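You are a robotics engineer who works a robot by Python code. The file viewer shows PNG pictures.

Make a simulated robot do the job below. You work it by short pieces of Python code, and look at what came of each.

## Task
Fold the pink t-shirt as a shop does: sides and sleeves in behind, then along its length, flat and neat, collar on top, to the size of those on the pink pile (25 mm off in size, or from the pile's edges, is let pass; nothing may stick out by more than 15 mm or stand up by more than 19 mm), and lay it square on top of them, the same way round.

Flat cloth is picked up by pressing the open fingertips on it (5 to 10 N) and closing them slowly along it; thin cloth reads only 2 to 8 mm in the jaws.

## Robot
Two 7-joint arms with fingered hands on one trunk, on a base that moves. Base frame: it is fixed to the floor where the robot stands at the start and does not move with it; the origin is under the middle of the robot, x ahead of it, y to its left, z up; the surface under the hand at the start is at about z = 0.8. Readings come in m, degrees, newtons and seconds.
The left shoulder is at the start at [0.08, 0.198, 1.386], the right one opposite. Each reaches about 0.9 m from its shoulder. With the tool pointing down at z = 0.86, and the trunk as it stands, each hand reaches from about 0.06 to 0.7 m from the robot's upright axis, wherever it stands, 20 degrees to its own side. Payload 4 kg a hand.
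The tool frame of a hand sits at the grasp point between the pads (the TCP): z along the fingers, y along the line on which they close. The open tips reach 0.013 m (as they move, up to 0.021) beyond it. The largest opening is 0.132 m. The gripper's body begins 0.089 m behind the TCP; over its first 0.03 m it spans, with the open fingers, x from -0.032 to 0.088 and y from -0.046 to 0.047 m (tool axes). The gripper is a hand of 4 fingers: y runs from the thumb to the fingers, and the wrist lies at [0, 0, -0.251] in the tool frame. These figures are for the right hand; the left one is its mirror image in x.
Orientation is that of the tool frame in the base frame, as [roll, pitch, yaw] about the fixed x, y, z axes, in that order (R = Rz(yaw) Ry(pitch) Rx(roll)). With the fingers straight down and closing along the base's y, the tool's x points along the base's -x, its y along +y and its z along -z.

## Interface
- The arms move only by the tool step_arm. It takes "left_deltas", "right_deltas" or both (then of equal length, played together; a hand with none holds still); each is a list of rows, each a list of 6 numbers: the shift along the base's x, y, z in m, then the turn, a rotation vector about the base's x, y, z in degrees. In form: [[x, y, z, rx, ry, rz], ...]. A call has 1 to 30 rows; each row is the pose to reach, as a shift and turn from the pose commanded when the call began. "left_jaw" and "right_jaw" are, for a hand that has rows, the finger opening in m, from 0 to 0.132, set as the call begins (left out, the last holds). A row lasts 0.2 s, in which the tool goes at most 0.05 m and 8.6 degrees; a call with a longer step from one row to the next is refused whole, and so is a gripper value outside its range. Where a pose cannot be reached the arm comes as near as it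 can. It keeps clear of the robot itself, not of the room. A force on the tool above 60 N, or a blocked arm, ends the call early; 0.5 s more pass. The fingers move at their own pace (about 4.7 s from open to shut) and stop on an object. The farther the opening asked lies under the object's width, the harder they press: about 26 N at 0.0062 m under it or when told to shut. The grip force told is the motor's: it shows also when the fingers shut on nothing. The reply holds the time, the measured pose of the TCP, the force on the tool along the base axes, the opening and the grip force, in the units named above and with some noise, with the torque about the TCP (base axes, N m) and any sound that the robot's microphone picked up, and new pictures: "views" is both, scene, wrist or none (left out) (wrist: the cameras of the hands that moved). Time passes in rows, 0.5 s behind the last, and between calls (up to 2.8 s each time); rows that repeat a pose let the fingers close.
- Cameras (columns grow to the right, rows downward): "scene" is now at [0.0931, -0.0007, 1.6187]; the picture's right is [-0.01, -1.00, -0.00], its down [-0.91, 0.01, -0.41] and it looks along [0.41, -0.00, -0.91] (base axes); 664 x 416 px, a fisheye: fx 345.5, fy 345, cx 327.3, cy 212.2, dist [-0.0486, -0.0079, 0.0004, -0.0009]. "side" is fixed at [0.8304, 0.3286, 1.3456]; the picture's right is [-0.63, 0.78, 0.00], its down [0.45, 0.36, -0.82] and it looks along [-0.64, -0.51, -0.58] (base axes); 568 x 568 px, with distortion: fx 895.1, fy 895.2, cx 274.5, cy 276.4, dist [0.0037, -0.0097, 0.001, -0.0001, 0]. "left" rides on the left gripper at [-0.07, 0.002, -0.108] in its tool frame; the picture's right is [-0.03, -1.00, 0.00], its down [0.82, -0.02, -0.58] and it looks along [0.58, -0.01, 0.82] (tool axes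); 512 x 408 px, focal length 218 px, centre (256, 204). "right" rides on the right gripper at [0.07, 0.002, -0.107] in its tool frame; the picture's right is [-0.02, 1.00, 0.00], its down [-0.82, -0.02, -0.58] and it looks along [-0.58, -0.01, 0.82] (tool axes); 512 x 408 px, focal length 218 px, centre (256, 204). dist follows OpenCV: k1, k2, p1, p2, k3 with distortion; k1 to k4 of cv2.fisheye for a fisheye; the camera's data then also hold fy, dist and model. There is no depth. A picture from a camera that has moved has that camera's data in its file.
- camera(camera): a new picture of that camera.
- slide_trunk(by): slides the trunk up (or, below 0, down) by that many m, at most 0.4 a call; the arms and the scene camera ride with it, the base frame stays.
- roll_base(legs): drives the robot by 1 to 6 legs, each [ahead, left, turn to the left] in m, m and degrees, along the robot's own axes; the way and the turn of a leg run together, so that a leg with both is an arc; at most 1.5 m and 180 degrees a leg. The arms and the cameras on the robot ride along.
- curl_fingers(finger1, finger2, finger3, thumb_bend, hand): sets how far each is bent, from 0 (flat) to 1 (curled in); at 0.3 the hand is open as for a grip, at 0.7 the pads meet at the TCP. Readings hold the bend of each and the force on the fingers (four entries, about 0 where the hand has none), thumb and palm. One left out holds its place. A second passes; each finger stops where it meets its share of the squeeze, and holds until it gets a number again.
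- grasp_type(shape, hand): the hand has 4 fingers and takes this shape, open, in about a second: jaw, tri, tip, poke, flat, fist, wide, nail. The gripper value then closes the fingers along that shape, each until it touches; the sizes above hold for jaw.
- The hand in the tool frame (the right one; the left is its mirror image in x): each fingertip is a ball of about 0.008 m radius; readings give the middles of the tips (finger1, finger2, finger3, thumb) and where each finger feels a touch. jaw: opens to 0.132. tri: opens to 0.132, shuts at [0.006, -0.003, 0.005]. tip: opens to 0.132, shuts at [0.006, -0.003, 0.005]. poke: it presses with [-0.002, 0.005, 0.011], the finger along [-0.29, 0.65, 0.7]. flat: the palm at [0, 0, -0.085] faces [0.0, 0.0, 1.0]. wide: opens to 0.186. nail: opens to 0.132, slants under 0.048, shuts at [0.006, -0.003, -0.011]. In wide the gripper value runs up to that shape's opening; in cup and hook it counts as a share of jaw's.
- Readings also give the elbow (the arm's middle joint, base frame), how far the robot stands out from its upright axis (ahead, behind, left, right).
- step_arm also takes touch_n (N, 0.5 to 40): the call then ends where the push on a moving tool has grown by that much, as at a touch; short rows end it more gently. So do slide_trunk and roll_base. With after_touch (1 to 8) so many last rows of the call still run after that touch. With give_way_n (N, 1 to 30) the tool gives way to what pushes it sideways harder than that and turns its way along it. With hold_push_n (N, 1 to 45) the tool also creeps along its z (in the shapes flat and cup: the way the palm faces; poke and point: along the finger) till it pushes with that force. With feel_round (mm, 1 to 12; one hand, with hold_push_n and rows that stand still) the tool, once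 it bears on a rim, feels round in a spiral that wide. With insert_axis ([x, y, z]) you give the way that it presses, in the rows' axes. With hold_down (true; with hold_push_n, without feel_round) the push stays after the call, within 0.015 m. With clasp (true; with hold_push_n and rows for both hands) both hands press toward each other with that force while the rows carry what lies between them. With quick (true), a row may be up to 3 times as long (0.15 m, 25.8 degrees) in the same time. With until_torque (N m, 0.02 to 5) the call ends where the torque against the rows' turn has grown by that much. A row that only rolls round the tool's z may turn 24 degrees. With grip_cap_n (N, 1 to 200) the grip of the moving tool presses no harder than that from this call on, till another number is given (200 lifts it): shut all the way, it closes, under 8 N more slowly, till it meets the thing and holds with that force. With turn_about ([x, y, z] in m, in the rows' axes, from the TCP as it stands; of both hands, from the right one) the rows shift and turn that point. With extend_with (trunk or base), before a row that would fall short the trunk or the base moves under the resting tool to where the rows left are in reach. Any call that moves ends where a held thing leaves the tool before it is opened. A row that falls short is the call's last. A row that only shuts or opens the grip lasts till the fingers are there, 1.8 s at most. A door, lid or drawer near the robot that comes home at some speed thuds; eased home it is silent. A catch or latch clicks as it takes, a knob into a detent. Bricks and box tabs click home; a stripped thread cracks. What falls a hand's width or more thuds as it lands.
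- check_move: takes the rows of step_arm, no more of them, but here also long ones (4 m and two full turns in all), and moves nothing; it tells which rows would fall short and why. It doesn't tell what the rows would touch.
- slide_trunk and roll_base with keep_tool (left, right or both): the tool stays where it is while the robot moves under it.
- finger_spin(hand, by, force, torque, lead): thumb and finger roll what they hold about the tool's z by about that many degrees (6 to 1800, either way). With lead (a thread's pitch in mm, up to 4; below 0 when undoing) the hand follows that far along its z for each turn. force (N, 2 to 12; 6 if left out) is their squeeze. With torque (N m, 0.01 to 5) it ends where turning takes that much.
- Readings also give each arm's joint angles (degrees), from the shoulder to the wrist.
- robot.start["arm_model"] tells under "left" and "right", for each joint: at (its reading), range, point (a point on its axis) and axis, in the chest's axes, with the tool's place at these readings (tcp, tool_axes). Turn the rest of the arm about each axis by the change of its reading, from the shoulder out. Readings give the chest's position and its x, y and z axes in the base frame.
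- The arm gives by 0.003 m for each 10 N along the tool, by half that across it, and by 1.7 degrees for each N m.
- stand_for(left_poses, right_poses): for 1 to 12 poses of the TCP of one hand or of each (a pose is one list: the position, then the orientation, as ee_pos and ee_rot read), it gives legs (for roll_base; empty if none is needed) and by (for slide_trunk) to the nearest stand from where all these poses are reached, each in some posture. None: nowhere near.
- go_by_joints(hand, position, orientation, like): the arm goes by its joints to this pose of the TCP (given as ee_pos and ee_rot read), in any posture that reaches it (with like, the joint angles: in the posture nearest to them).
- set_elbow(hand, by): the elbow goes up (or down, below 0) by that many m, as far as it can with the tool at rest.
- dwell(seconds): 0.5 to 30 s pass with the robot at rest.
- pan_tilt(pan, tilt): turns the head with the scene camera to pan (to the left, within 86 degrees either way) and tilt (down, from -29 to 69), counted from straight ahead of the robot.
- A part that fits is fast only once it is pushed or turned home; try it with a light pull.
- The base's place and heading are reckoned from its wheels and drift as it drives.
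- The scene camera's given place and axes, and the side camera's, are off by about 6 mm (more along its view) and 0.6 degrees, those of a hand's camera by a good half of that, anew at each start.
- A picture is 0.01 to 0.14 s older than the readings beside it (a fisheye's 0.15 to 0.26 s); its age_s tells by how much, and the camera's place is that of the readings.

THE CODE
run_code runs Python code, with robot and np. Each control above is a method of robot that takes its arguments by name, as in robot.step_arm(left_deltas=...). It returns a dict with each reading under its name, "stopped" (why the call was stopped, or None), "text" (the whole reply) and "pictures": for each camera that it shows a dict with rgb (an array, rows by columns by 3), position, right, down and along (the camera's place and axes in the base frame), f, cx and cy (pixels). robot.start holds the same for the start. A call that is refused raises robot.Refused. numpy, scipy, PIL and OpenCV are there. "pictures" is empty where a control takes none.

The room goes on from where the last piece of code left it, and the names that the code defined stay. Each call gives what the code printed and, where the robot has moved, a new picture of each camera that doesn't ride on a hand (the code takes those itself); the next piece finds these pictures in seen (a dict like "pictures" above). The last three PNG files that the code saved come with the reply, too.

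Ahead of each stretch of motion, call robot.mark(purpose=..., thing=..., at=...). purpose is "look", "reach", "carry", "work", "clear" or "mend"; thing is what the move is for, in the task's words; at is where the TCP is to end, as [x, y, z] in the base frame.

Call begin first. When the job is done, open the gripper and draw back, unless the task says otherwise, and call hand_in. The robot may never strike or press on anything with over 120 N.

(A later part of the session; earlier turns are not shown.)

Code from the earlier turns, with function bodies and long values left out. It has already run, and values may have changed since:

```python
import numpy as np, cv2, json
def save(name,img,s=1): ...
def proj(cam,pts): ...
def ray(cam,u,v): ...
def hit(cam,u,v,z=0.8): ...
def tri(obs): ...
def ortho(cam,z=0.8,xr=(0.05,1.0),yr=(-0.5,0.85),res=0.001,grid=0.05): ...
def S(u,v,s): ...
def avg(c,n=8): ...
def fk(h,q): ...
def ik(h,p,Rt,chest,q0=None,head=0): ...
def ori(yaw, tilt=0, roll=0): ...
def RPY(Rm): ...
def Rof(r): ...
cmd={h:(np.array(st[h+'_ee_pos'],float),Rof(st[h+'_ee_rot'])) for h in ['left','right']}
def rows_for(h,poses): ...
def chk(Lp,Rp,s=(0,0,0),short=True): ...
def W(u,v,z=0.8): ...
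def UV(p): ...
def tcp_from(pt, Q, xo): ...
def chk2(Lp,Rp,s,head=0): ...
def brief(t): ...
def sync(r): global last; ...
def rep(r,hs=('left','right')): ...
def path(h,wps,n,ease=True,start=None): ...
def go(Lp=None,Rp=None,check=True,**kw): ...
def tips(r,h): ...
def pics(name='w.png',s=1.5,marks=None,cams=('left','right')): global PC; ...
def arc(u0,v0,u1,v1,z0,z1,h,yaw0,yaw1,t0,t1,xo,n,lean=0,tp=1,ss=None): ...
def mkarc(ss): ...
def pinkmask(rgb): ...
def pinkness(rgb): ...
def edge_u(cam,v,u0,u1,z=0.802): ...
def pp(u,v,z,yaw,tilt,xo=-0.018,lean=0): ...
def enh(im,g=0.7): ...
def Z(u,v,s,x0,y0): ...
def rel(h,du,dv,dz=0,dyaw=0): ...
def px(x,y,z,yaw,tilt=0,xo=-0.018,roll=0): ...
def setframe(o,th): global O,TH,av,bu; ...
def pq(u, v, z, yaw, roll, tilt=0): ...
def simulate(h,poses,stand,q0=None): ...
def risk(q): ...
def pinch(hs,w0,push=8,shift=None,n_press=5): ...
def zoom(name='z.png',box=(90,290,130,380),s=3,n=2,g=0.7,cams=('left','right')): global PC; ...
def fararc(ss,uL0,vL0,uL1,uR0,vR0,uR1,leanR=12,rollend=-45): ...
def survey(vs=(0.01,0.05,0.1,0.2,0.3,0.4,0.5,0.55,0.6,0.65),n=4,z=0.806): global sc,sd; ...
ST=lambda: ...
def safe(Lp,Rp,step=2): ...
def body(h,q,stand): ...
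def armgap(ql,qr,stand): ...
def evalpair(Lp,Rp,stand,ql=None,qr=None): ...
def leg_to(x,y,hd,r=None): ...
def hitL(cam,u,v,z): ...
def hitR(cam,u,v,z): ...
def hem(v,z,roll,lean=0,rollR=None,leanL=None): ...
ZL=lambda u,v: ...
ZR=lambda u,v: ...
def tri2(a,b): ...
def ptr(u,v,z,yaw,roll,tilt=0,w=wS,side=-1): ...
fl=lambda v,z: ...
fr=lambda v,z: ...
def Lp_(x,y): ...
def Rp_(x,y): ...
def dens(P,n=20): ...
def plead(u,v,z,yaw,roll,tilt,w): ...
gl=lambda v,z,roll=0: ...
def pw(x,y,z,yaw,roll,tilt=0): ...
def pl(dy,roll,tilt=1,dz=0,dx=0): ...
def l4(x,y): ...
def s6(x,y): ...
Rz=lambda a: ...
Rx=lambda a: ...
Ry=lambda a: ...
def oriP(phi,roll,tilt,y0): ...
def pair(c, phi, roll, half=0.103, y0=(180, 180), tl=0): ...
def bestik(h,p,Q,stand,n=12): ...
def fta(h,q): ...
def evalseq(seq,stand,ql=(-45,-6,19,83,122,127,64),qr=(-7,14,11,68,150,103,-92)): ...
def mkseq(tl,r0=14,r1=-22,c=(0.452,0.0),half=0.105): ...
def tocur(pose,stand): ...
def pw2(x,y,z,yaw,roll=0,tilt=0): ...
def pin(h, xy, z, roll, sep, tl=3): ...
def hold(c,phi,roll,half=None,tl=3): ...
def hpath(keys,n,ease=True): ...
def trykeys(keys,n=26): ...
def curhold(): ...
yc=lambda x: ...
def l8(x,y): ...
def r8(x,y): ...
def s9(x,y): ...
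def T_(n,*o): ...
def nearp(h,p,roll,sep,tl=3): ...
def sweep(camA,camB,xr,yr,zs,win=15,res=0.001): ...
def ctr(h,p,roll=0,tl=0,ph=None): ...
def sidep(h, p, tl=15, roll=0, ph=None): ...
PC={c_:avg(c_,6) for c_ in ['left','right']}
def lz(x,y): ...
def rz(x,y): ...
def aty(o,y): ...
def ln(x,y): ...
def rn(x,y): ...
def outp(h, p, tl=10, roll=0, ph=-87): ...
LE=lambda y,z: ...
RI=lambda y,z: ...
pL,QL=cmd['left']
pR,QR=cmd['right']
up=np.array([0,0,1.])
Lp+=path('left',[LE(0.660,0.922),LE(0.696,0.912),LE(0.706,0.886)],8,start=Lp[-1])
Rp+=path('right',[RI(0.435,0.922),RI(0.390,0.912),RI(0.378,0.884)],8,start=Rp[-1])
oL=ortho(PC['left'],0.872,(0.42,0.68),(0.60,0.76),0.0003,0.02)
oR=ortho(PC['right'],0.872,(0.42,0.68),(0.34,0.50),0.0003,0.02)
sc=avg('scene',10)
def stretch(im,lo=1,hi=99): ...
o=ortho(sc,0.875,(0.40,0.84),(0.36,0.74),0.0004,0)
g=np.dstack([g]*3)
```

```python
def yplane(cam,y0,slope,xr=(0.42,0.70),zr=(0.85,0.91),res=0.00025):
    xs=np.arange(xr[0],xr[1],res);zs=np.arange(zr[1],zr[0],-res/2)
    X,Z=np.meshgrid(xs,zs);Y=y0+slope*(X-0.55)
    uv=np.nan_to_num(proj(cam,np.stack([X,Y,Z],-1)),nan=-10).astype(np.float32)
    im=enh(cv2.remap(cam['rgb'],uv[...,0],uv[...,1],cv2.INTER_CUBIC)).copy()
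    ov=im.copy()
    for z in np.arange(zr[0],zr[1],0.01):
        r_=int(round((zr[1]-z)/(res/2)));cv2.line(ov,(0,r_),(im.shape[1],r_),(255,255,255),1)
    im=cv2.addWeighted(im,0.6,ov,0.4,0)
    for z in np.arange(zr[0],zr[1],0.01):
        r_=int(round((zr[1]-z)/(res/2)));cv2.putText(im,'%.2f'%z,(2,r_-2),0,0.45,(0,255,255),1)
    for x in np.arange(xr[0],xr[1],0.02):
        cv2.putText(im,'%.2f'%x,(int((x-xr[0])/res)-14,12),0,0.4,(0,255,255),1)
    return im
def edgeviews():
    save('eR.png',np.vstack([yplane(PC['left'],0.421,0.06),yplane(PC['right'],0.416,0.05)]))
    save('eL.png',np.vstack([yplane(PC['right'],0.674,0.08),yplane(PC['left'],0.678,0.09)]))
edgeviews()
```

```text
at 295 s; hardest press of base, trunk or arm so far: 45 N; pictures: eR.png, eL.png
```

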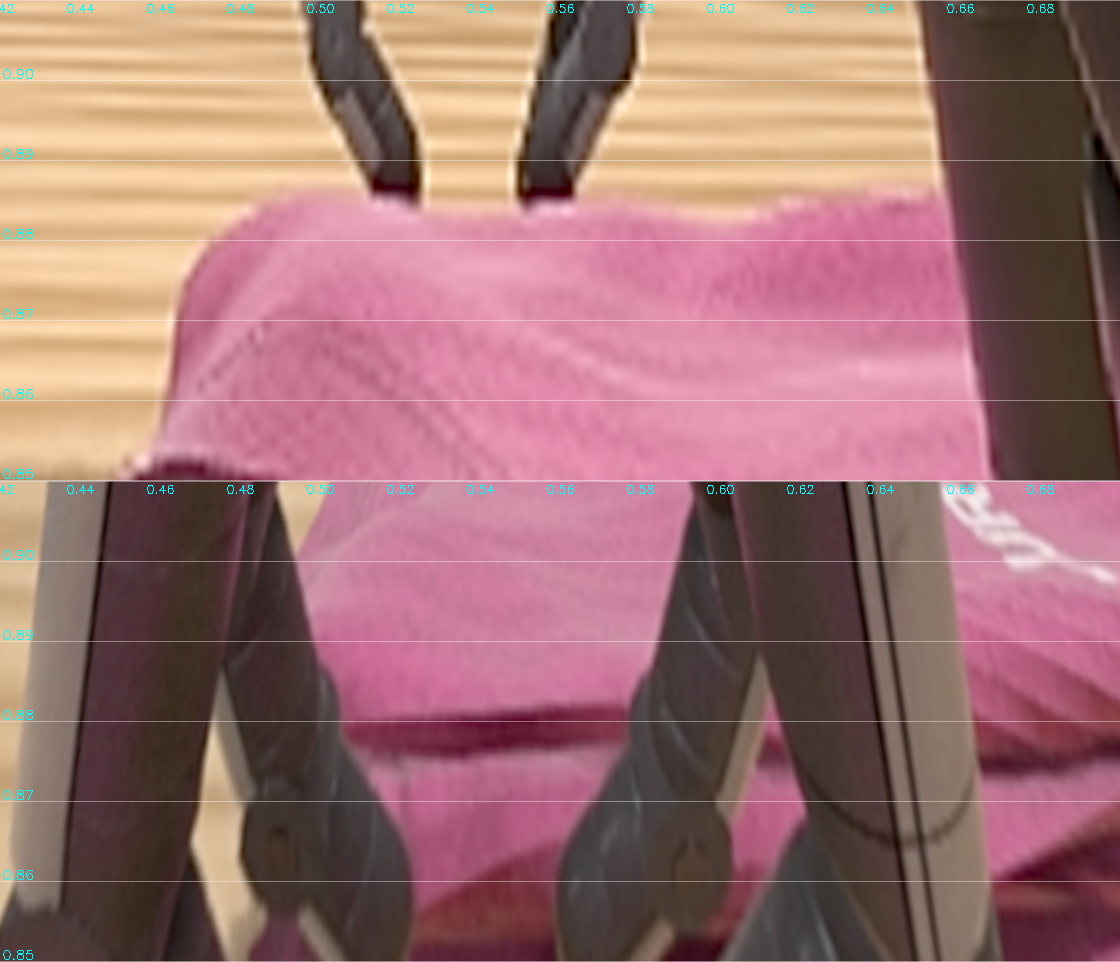

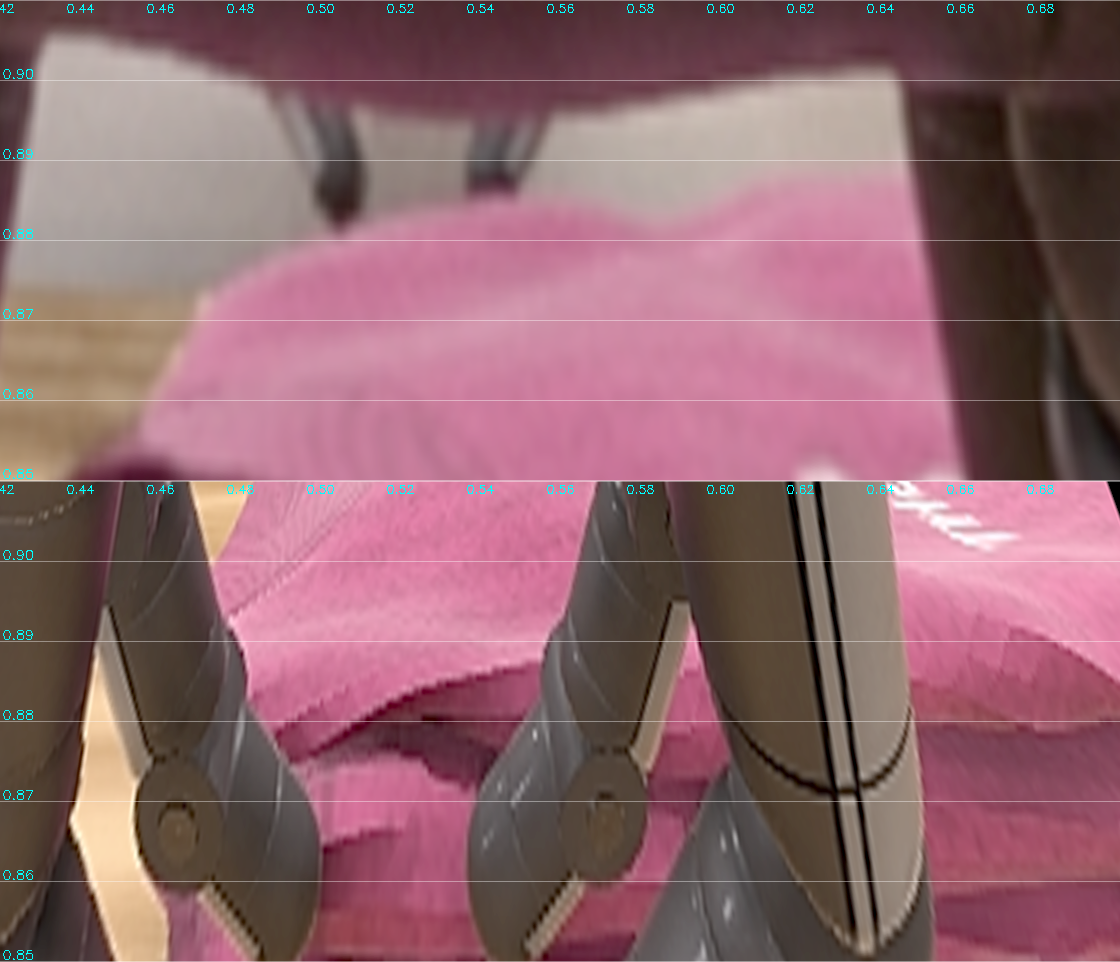

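```python
Lk=[(.703,.877),(.700,.870),(.697,.868),(.694,.869),(.691,.871),(.688,.873),(.686,.874),(.684,.875),(.683,.875),(.683,.875)]
Rk=[(.381,.875),(.385,.868),(.390,.866),(.395,.868),(.400,.870),(.405,.872),(.410,.874),(.414,.875),(.417,.875),(.418,.875)]
Lp=[LE(*k) for k in Lk];Rp=[RI(*k) for k in Rk]
robot.mark(purpose='work',thing='hem corners of the pink t-shirt (tuck them in)',at=[float(v) for v in Rp[-1][0]])
r=go(Lp,Rp)
zoom('z.png',box=(130,350,130,380),s=3,n=3)
sc=avg('scene',4)
save('o.png',enh(ortho(sc,0.875,(0.35,0.9),(0.3,0.8),0.0006)))
save('eR.png',np.vstack([yplane(PC['left'],0.424,0.06),yplane(PC['right'],0.674,0.08)]))
```

```text
t 297.8 stopped None base [0.0426, 0.4047, 9.6] chest [0.0449, 0.4102, 1.3351]
  left [0.5178, 0.702, 0.874] [179.8, -15.2, -86.4] F [-0.3, 2.9, 0.7] w 0.029 g 0.0 ff [0.2, 0.0, 0.1, 0.0, 0.0, 0.0] q [9.9, -1.4, 49.2, 55.8, 143.6, 136.9, -63.5]
  right [0.5425, 0.3993, 0.8744] [179.9, 15.0, -88.1] F [-1.1, -1.4, -0.1] w 0.0272 g 0.0 ff [0.0, 0.1, 0.0, 0.0, 0.1, 0.1] q [-5.6, -10.6, 48.8, 69.4, 147.9, 130.2, -29.8]
at 298 s; hardest press of base, trunk or arm so far: 45 N; pictures: scene, side, z.png, o.png, eR.png
```

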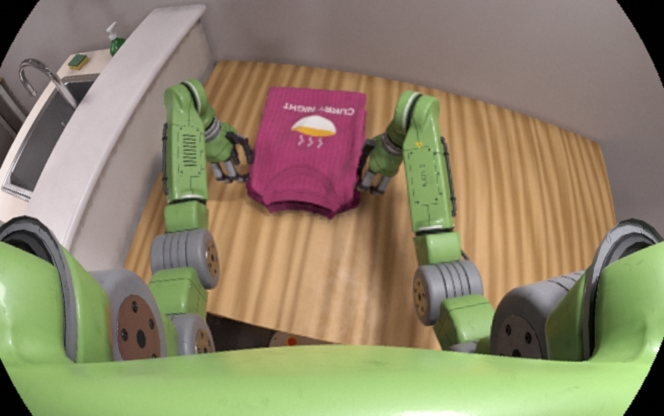

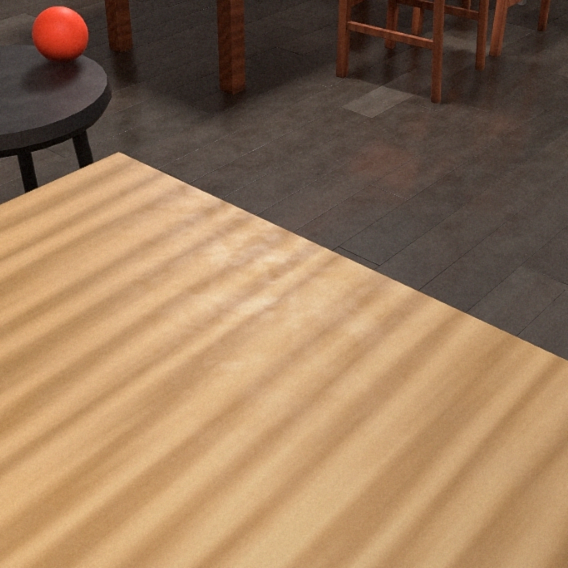

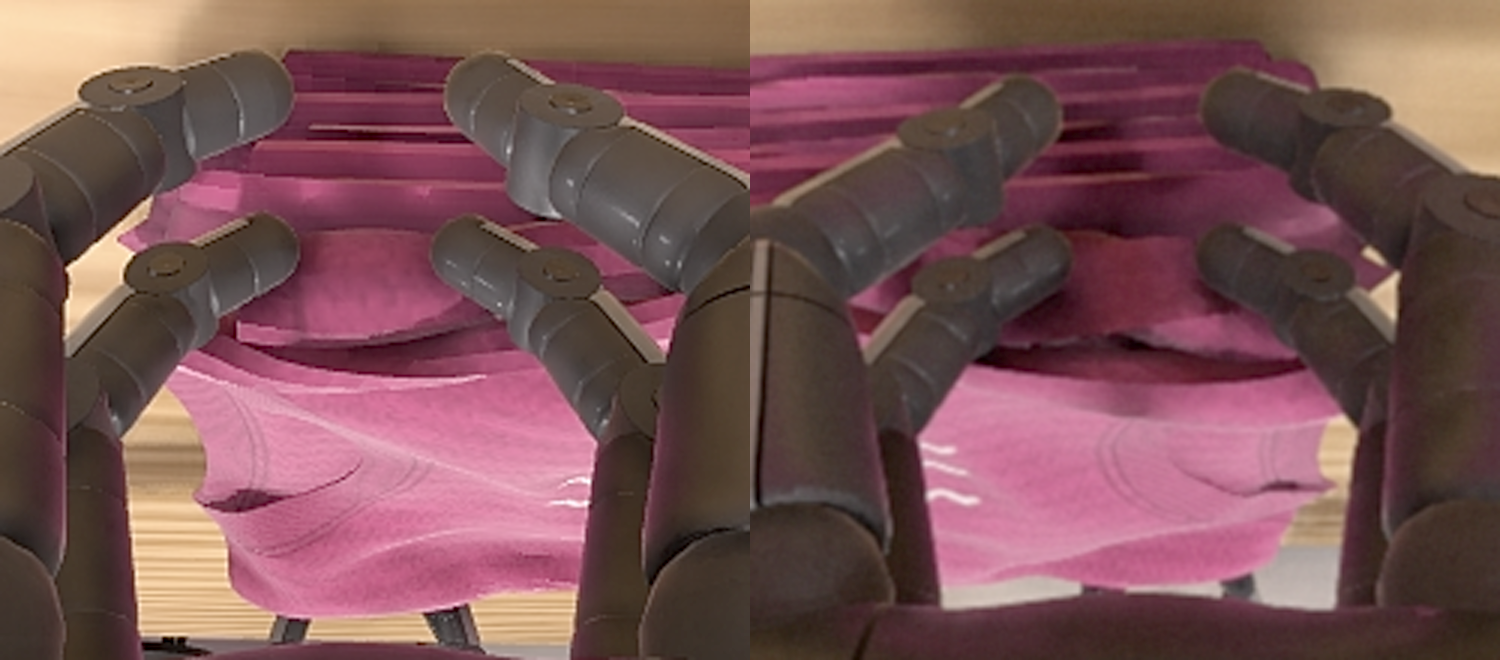

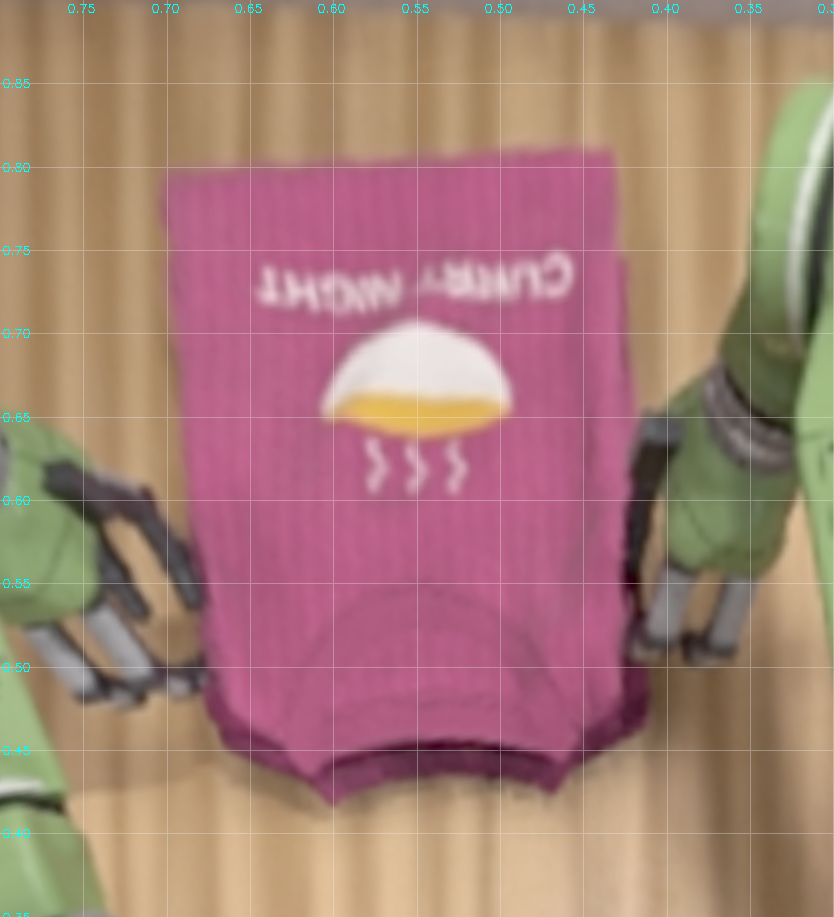

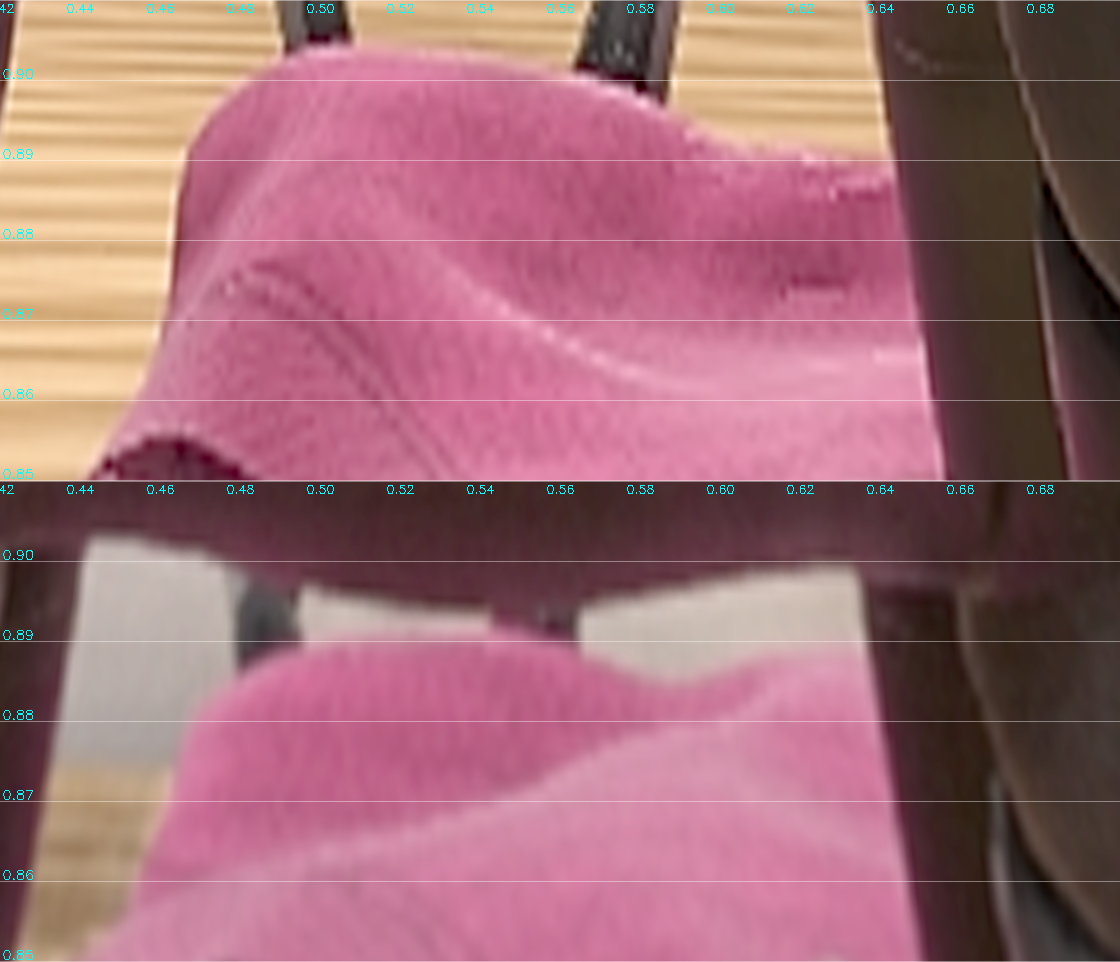

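```python
Lk=[(.686,.874),(.691,.873),(.698,.874),(.706,.879),(.714,.888),(.720,.898),(.724,.905)]
Rk=[(.414,.874),(.408,.873),(.399,.874),(.388,.879),(.377,.888),(.368,.898),(.362,.905)]
Lp=[LE(*k) for k in Lk];Rp=[RI(*k) for k in Rk]
robot.mark(purpose='clear',thing='pink t-shirt',at=[float(v) for v in Rp[-1][0]])
r=go(Lp,Rp)
zoom('z.png',box=(130,350,130,380),s=3,n=3)
sc=avg('scene',8)
save('o.png',enh(ortho(sc,0.875,(0.35,0.9),(0.3,0.8),0.0006)))
save('eR.png',np.vstack([yplane(PC['left'],0.424,0.06),yplane(PC['right'],0.674,0.08)]))
```

```text
t 300.2 stopped None base [0.0426, 0.4047, 9.6] chest [0.0449, 0.4102, 1.3351]
  left [0.5181, 0.7427, 0.9034] [179.8, -15.2, -86.5] F [-0.9, 1.7, 0.0] w 0.029 g 0.0 ff [0.1, 0.0, 0.0, 0.0, 0.0, 0.1] q [14.6, 1.1, 53.7, 50.7, 138.9, 143.0, -72.2]
  right [0.5419, 0.3438, 0.9039] [179.9, 15.0, -88.2] F [-0.2, -1.2, -0.4] w 0.0272 g 0.1 ff [0.1, 0.0, 0.0, 0.0, 0.1, 0.0] q [2.2, -15.4, 56.9, 69.6, 141.9, 140.0, -43.0]
at 300 s; hardest press of base, trunk or arm so far: 45 N; pictures: scene, side, z.png, o.png, eR.png
```

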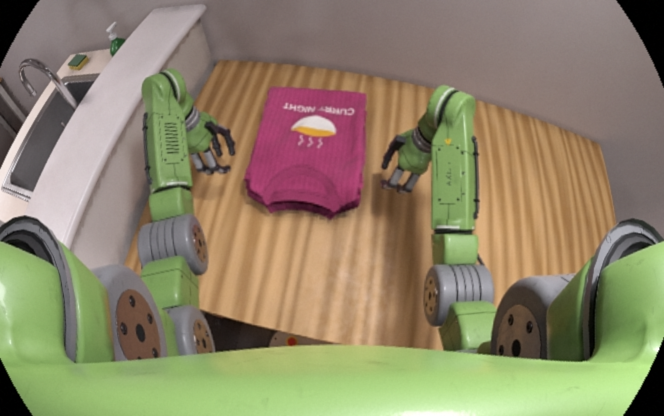

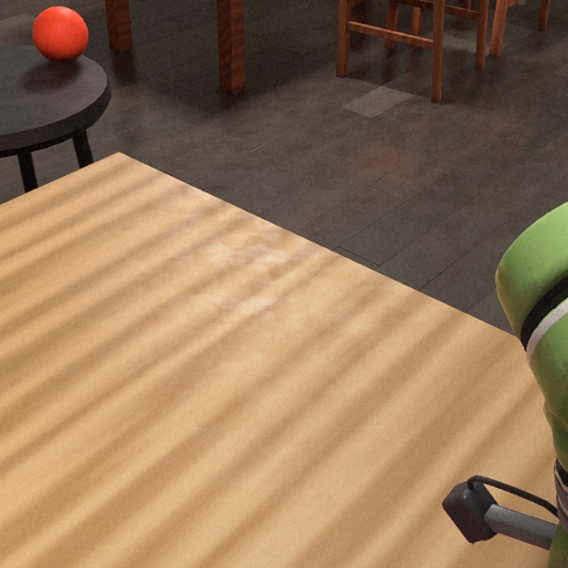

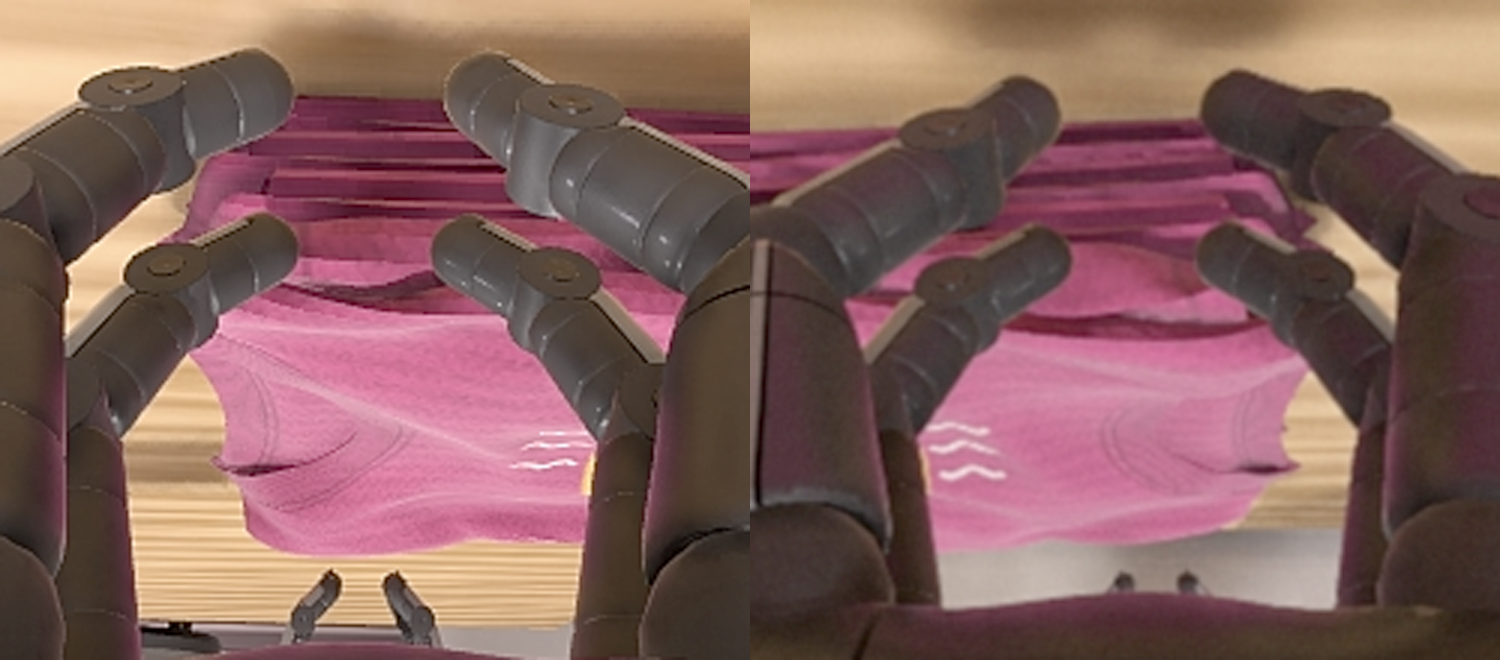

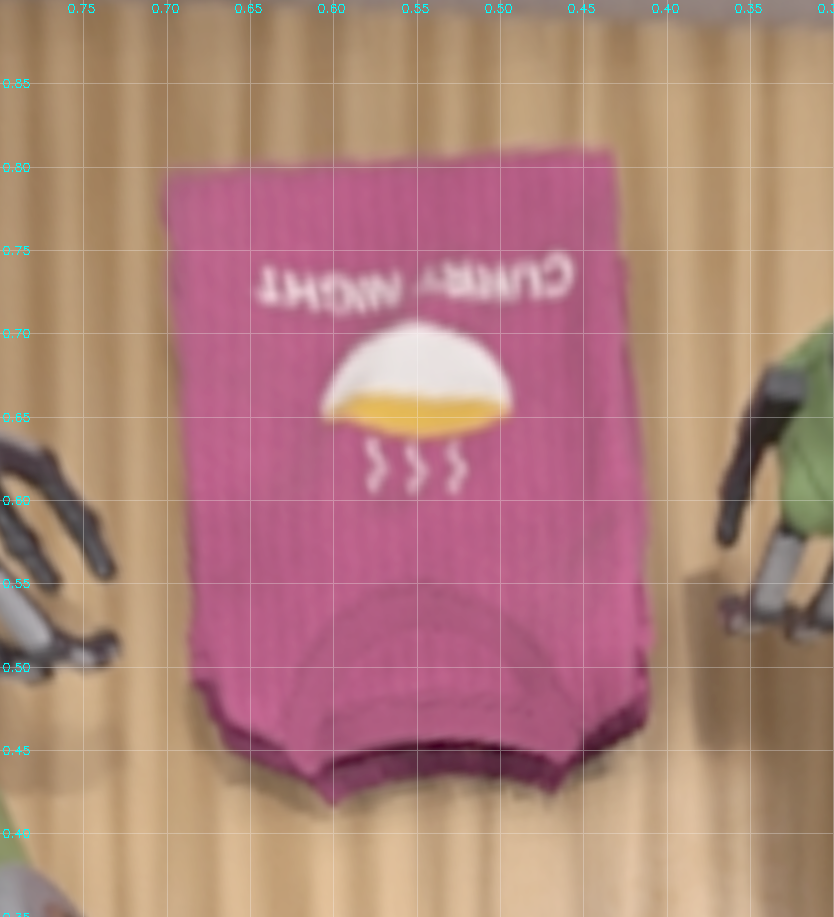

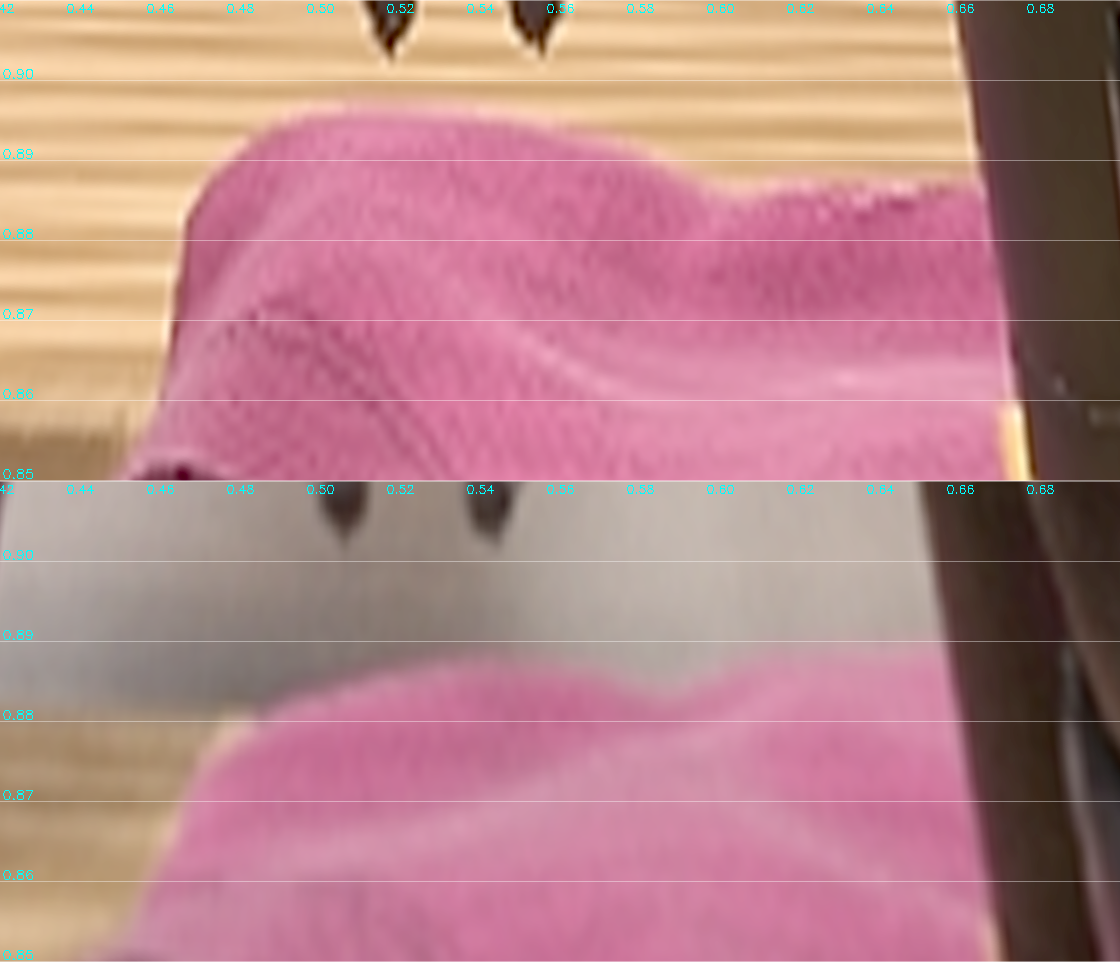

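```python
PC={c:avg(c,8) for c in ('left','right')}
sc=avg('scene',10)
im=enh(cv2.resize(PC['right']['rgb'][180:270,190:330],None,fx=8,fy=8,interpolation=cv2.INTER_CUBIC),0.6)
save('z.png',im)
o=ortho(sc,0.880,(0.42,0.68),(0.36,0.50),0.00025,0.02)
o2=ortho(sc,0.875,(0.42,0.68),(0.60,0.74),0.00025,0.02)
save('o.png',stretch(np.hstack([o2,o]),0.5,99.5))
save('eR.png',np.vstack([yplane(PC['right'],0.408,0.05),yplane(PC['right'],0.418,0.05)]))
```

```text
at 300 s; hardest press of base, trunk or arm so far: 45 N; pictures: z.png, o.png, eR.png
```

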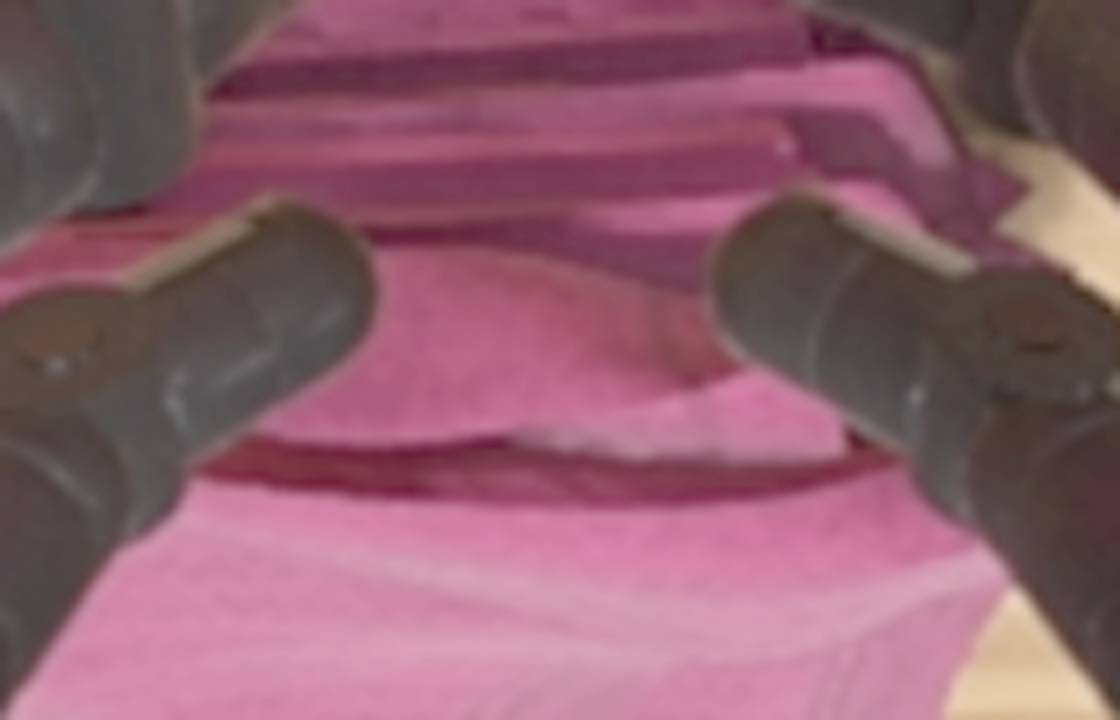

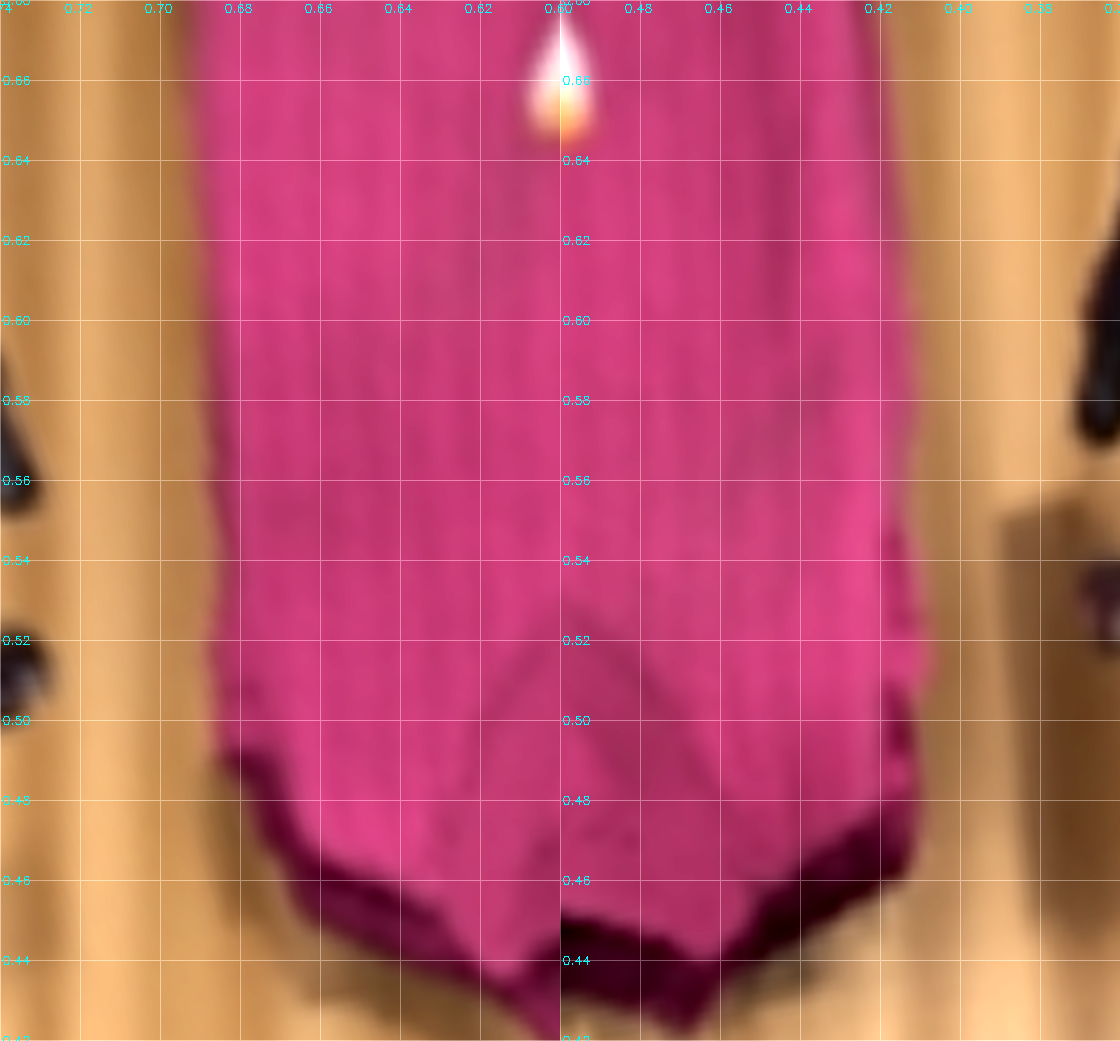

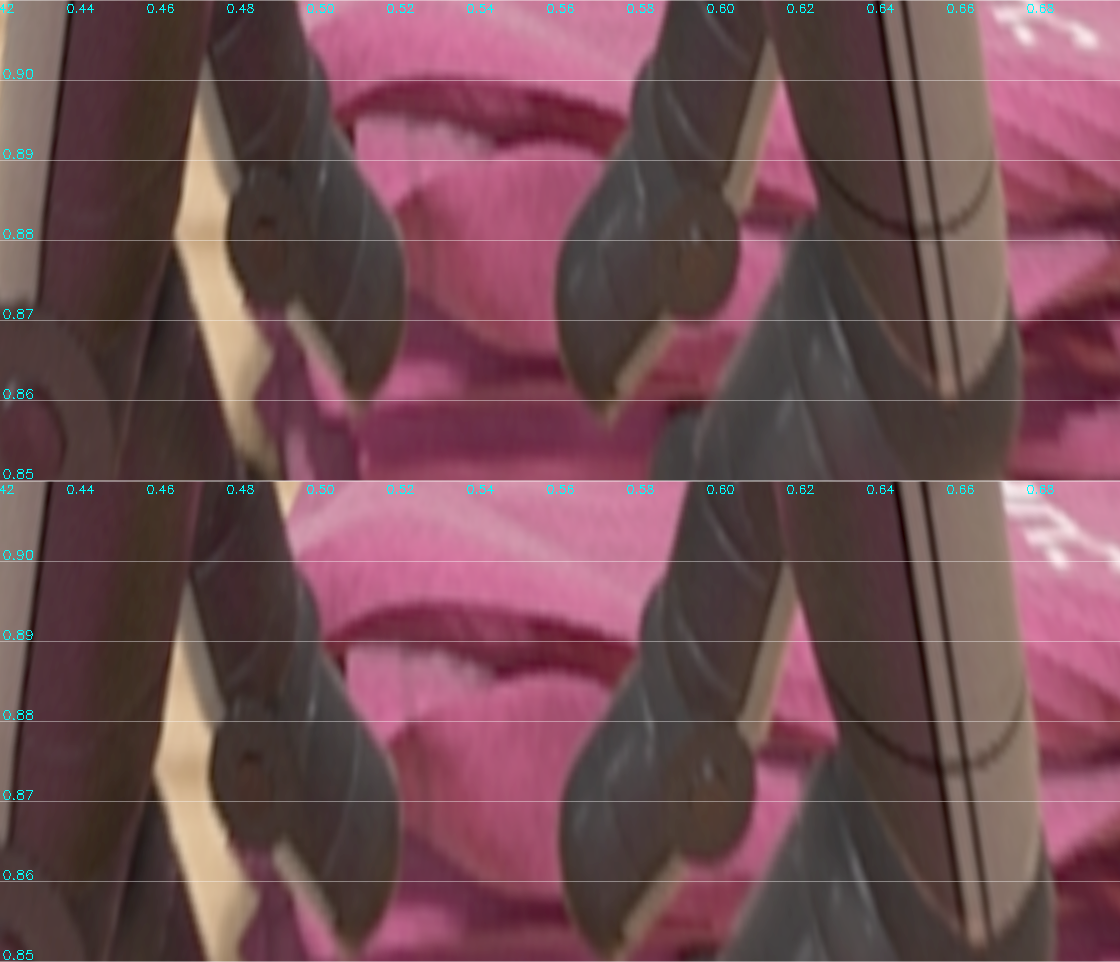

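```python
R2=lambda y,z,tl=20: sidep('right',(0.535,y,z),tl,0,-88)
Rp=path('right',[R2(0.385,0.925,17),R2(0.420,0.922,20),R2(0.429,0.908)],7)
Rp+=[R2(0.429,z) for z in (0.902,0.897,0.893,0.890,0.888,0.887,0.887)]
print(brief(chk(None,Rp)));safe(None,Rp)
for p2,Q2 in Rp:
    tr=np.array([p2+Q2@np.array([a,b,0.005]) for a in (-.018,.018) for b in (-.022,.022)])
    print(np.round(tr[tr[:,2].argmin()],3),np.round(tr[tr[:,1].argmax()],3))
robot.mark(purpose='work',thing='right edge of the pink t-shirt (pat it flat)',at=[float(v) for v in Rp[-1][0]])
r=go(None,Rp)
zoom('z.png',box=(110,350,130,380),s=3,n=3)
sc=avg('scene',4)
save('o.png',enh(ortho(sc,0.875,(0.35,0.9),(0.3,0.8),0.0006)))
save('eR.png',np.vstack([yplane(PC['left'],0.422,0.06)]))
```

```text
every row is in reach
right err 0.0 risk [ 1. -1. -3. -3. -3. -3. -3.] [ -4. -12.  49.  72. 153. 130. -29.]
[0.562 0.333 0.901] [0.561 0.368 0.91 ]
[0.56  0.341 0.908] [0.558 0.376 0.918]
[0.558 0.354 0.915] [0.557 0.388 0.926]
[0.558 0.37  0.918] [0.557 0.404 0.929]
[0.558 0.383 0.913] [0.557 0.417 0.925]
[0.558 0.392 0.903] [0.557 0.426 0.916]
[0.558 0.396 0.896] [0.557 0.43  0.908]
[0.558 0.396 0.89 ] [0.557 0.43  0.902]
[0.558 0.396 0.885] [0.557 0.43  0.897]
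[0.558 0.396 0.881] [0.557 0.43  0.893]
[0.558 0.396 0.878] [0.557 0.43  0.89 ]
[0.558 0.396 0.876] [0.557 0.43  0.888]
[0.558 0.396 0.875] [0.557 0.43  0.887]
[0.558 0.396 0.875] [0.557 0.43  0.887]
t 303.1 stopped None base [0.0426, 0.4047, 9.6] chest [0.0448, 0.4102, 1.3383]
  right [0.5371, 0.4112, 0.8842] [179.9, 20.0, -88.1] F [0.0, -1.1, 1.3] w 0.0272 g 0.0 ff [0.1, 0.0, 0.0, 0.0, 0.0, 0.1] q [-4.5, -11.8, 48.6, 71.2, 153.7, 129.1, -28.8]
at 303 s; hardest press of base, trunk or arm so far: 45 N; pictures: scene, side, z.png, o.png, eR.png
```

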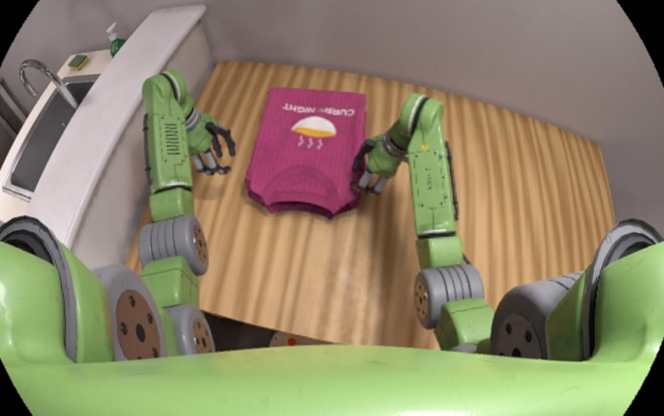

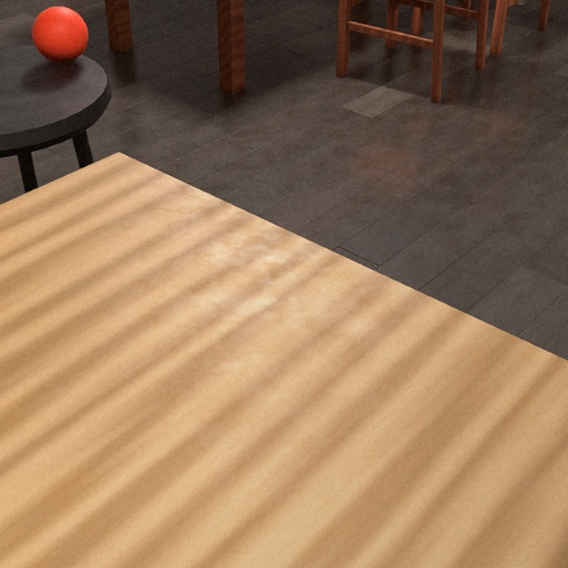

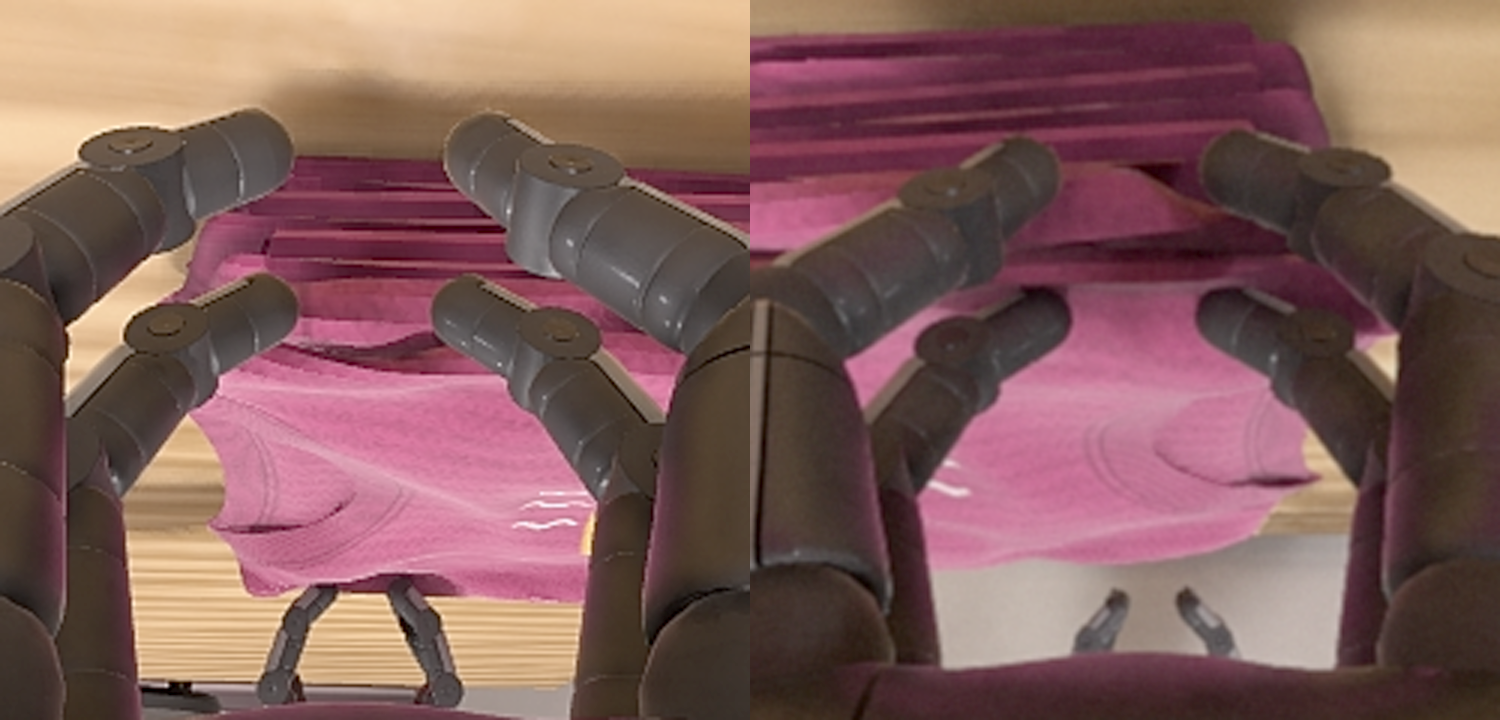

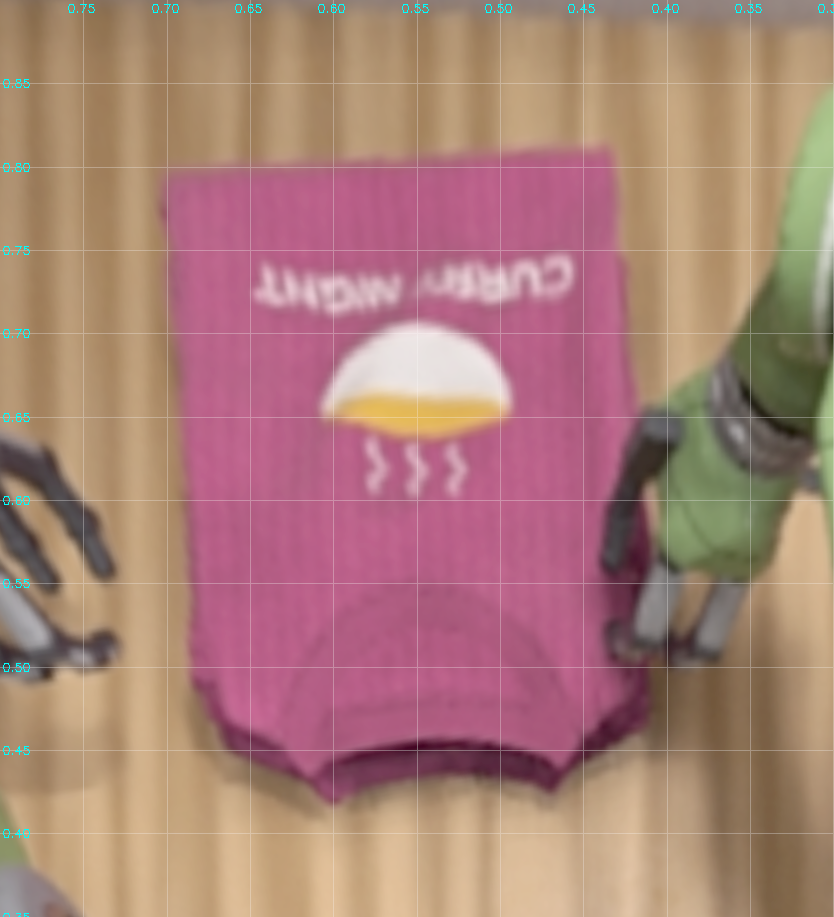

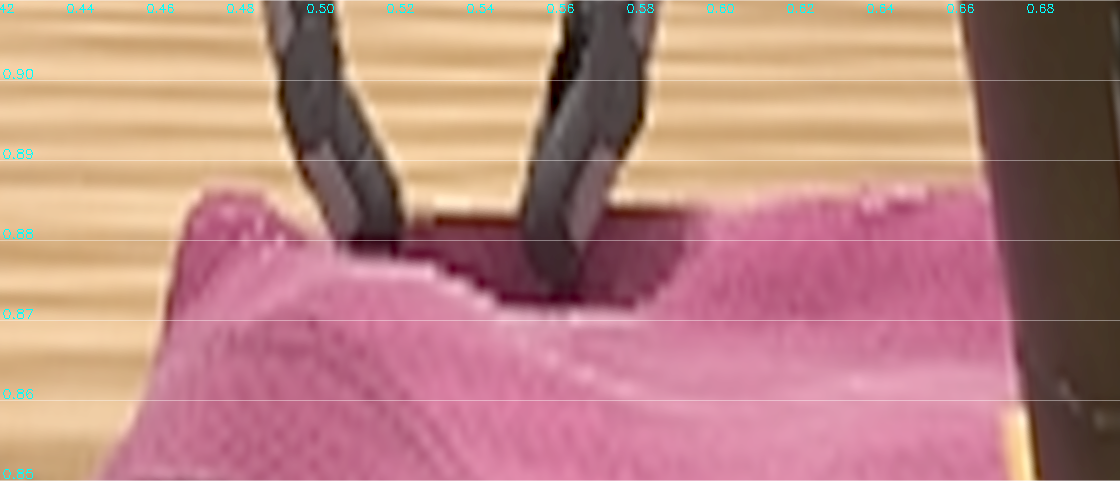

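```python
Rp=[R2(0.4285,0.889),R2(0.4275,0.893),R2(0.426,0.899),R2(0.424,0.908)]
Rp+=path('right',[R2(0.410,0.928,18),R2(0.375,0.945,15)],5,start=Rp[-1])
print(brief(chk(None,Rp)));safe(None,Rp)
robot.mark(purpose='clear',thing='pink t-shirt',at=[float(v) for v in Rp[-1][0]])
r=go(None,Rp)
zoom('z.png',box=(110,350,130,380),s=3,n=4)
sc=avg('scene',10)
o=ortho(sc,0.880,(0.42,0.68),(0.36,0.50),0.00025,0.02)
o2=ortho(PC['right'],0.875,(0.42,0.68),(0.36,0.50),0.00025,0.02)
save('o.png',np.hstack([stretch(o,0.5,99.5),enh(o2)]))
save('eR.png',np.vstack([yplane(PC['left'],0.422,0.06),yplane(PC['right'],0.674,0.08)]))
```

```text
every row is in reach
right err 0.0 risk [-3. -2. -2. -0.] [ -1. -18.  64.  68. 139. 145. -43.]
t 305.6 stopped None base [0.0426, 0.4047, 9.6] chest [0.0448, 0.4102, 1.3383]
  right [0.5375, 0.3567, 0.9441] [-179.9, 14.9, -88.0] F [0.2, 0.0, -0.9] w 0.0272 g 0.1 ff [0.1, 0.1, 0.1, 0.1, 0.0, 0.1] q [0.2, -17.5, 64.6, 68.1, 136.6, 147.1, -45.5]
at 306 s; hardest press of base, trunk or arm so far: 45 N; pictures: scene, side, z.png, o.png, eR.png
```

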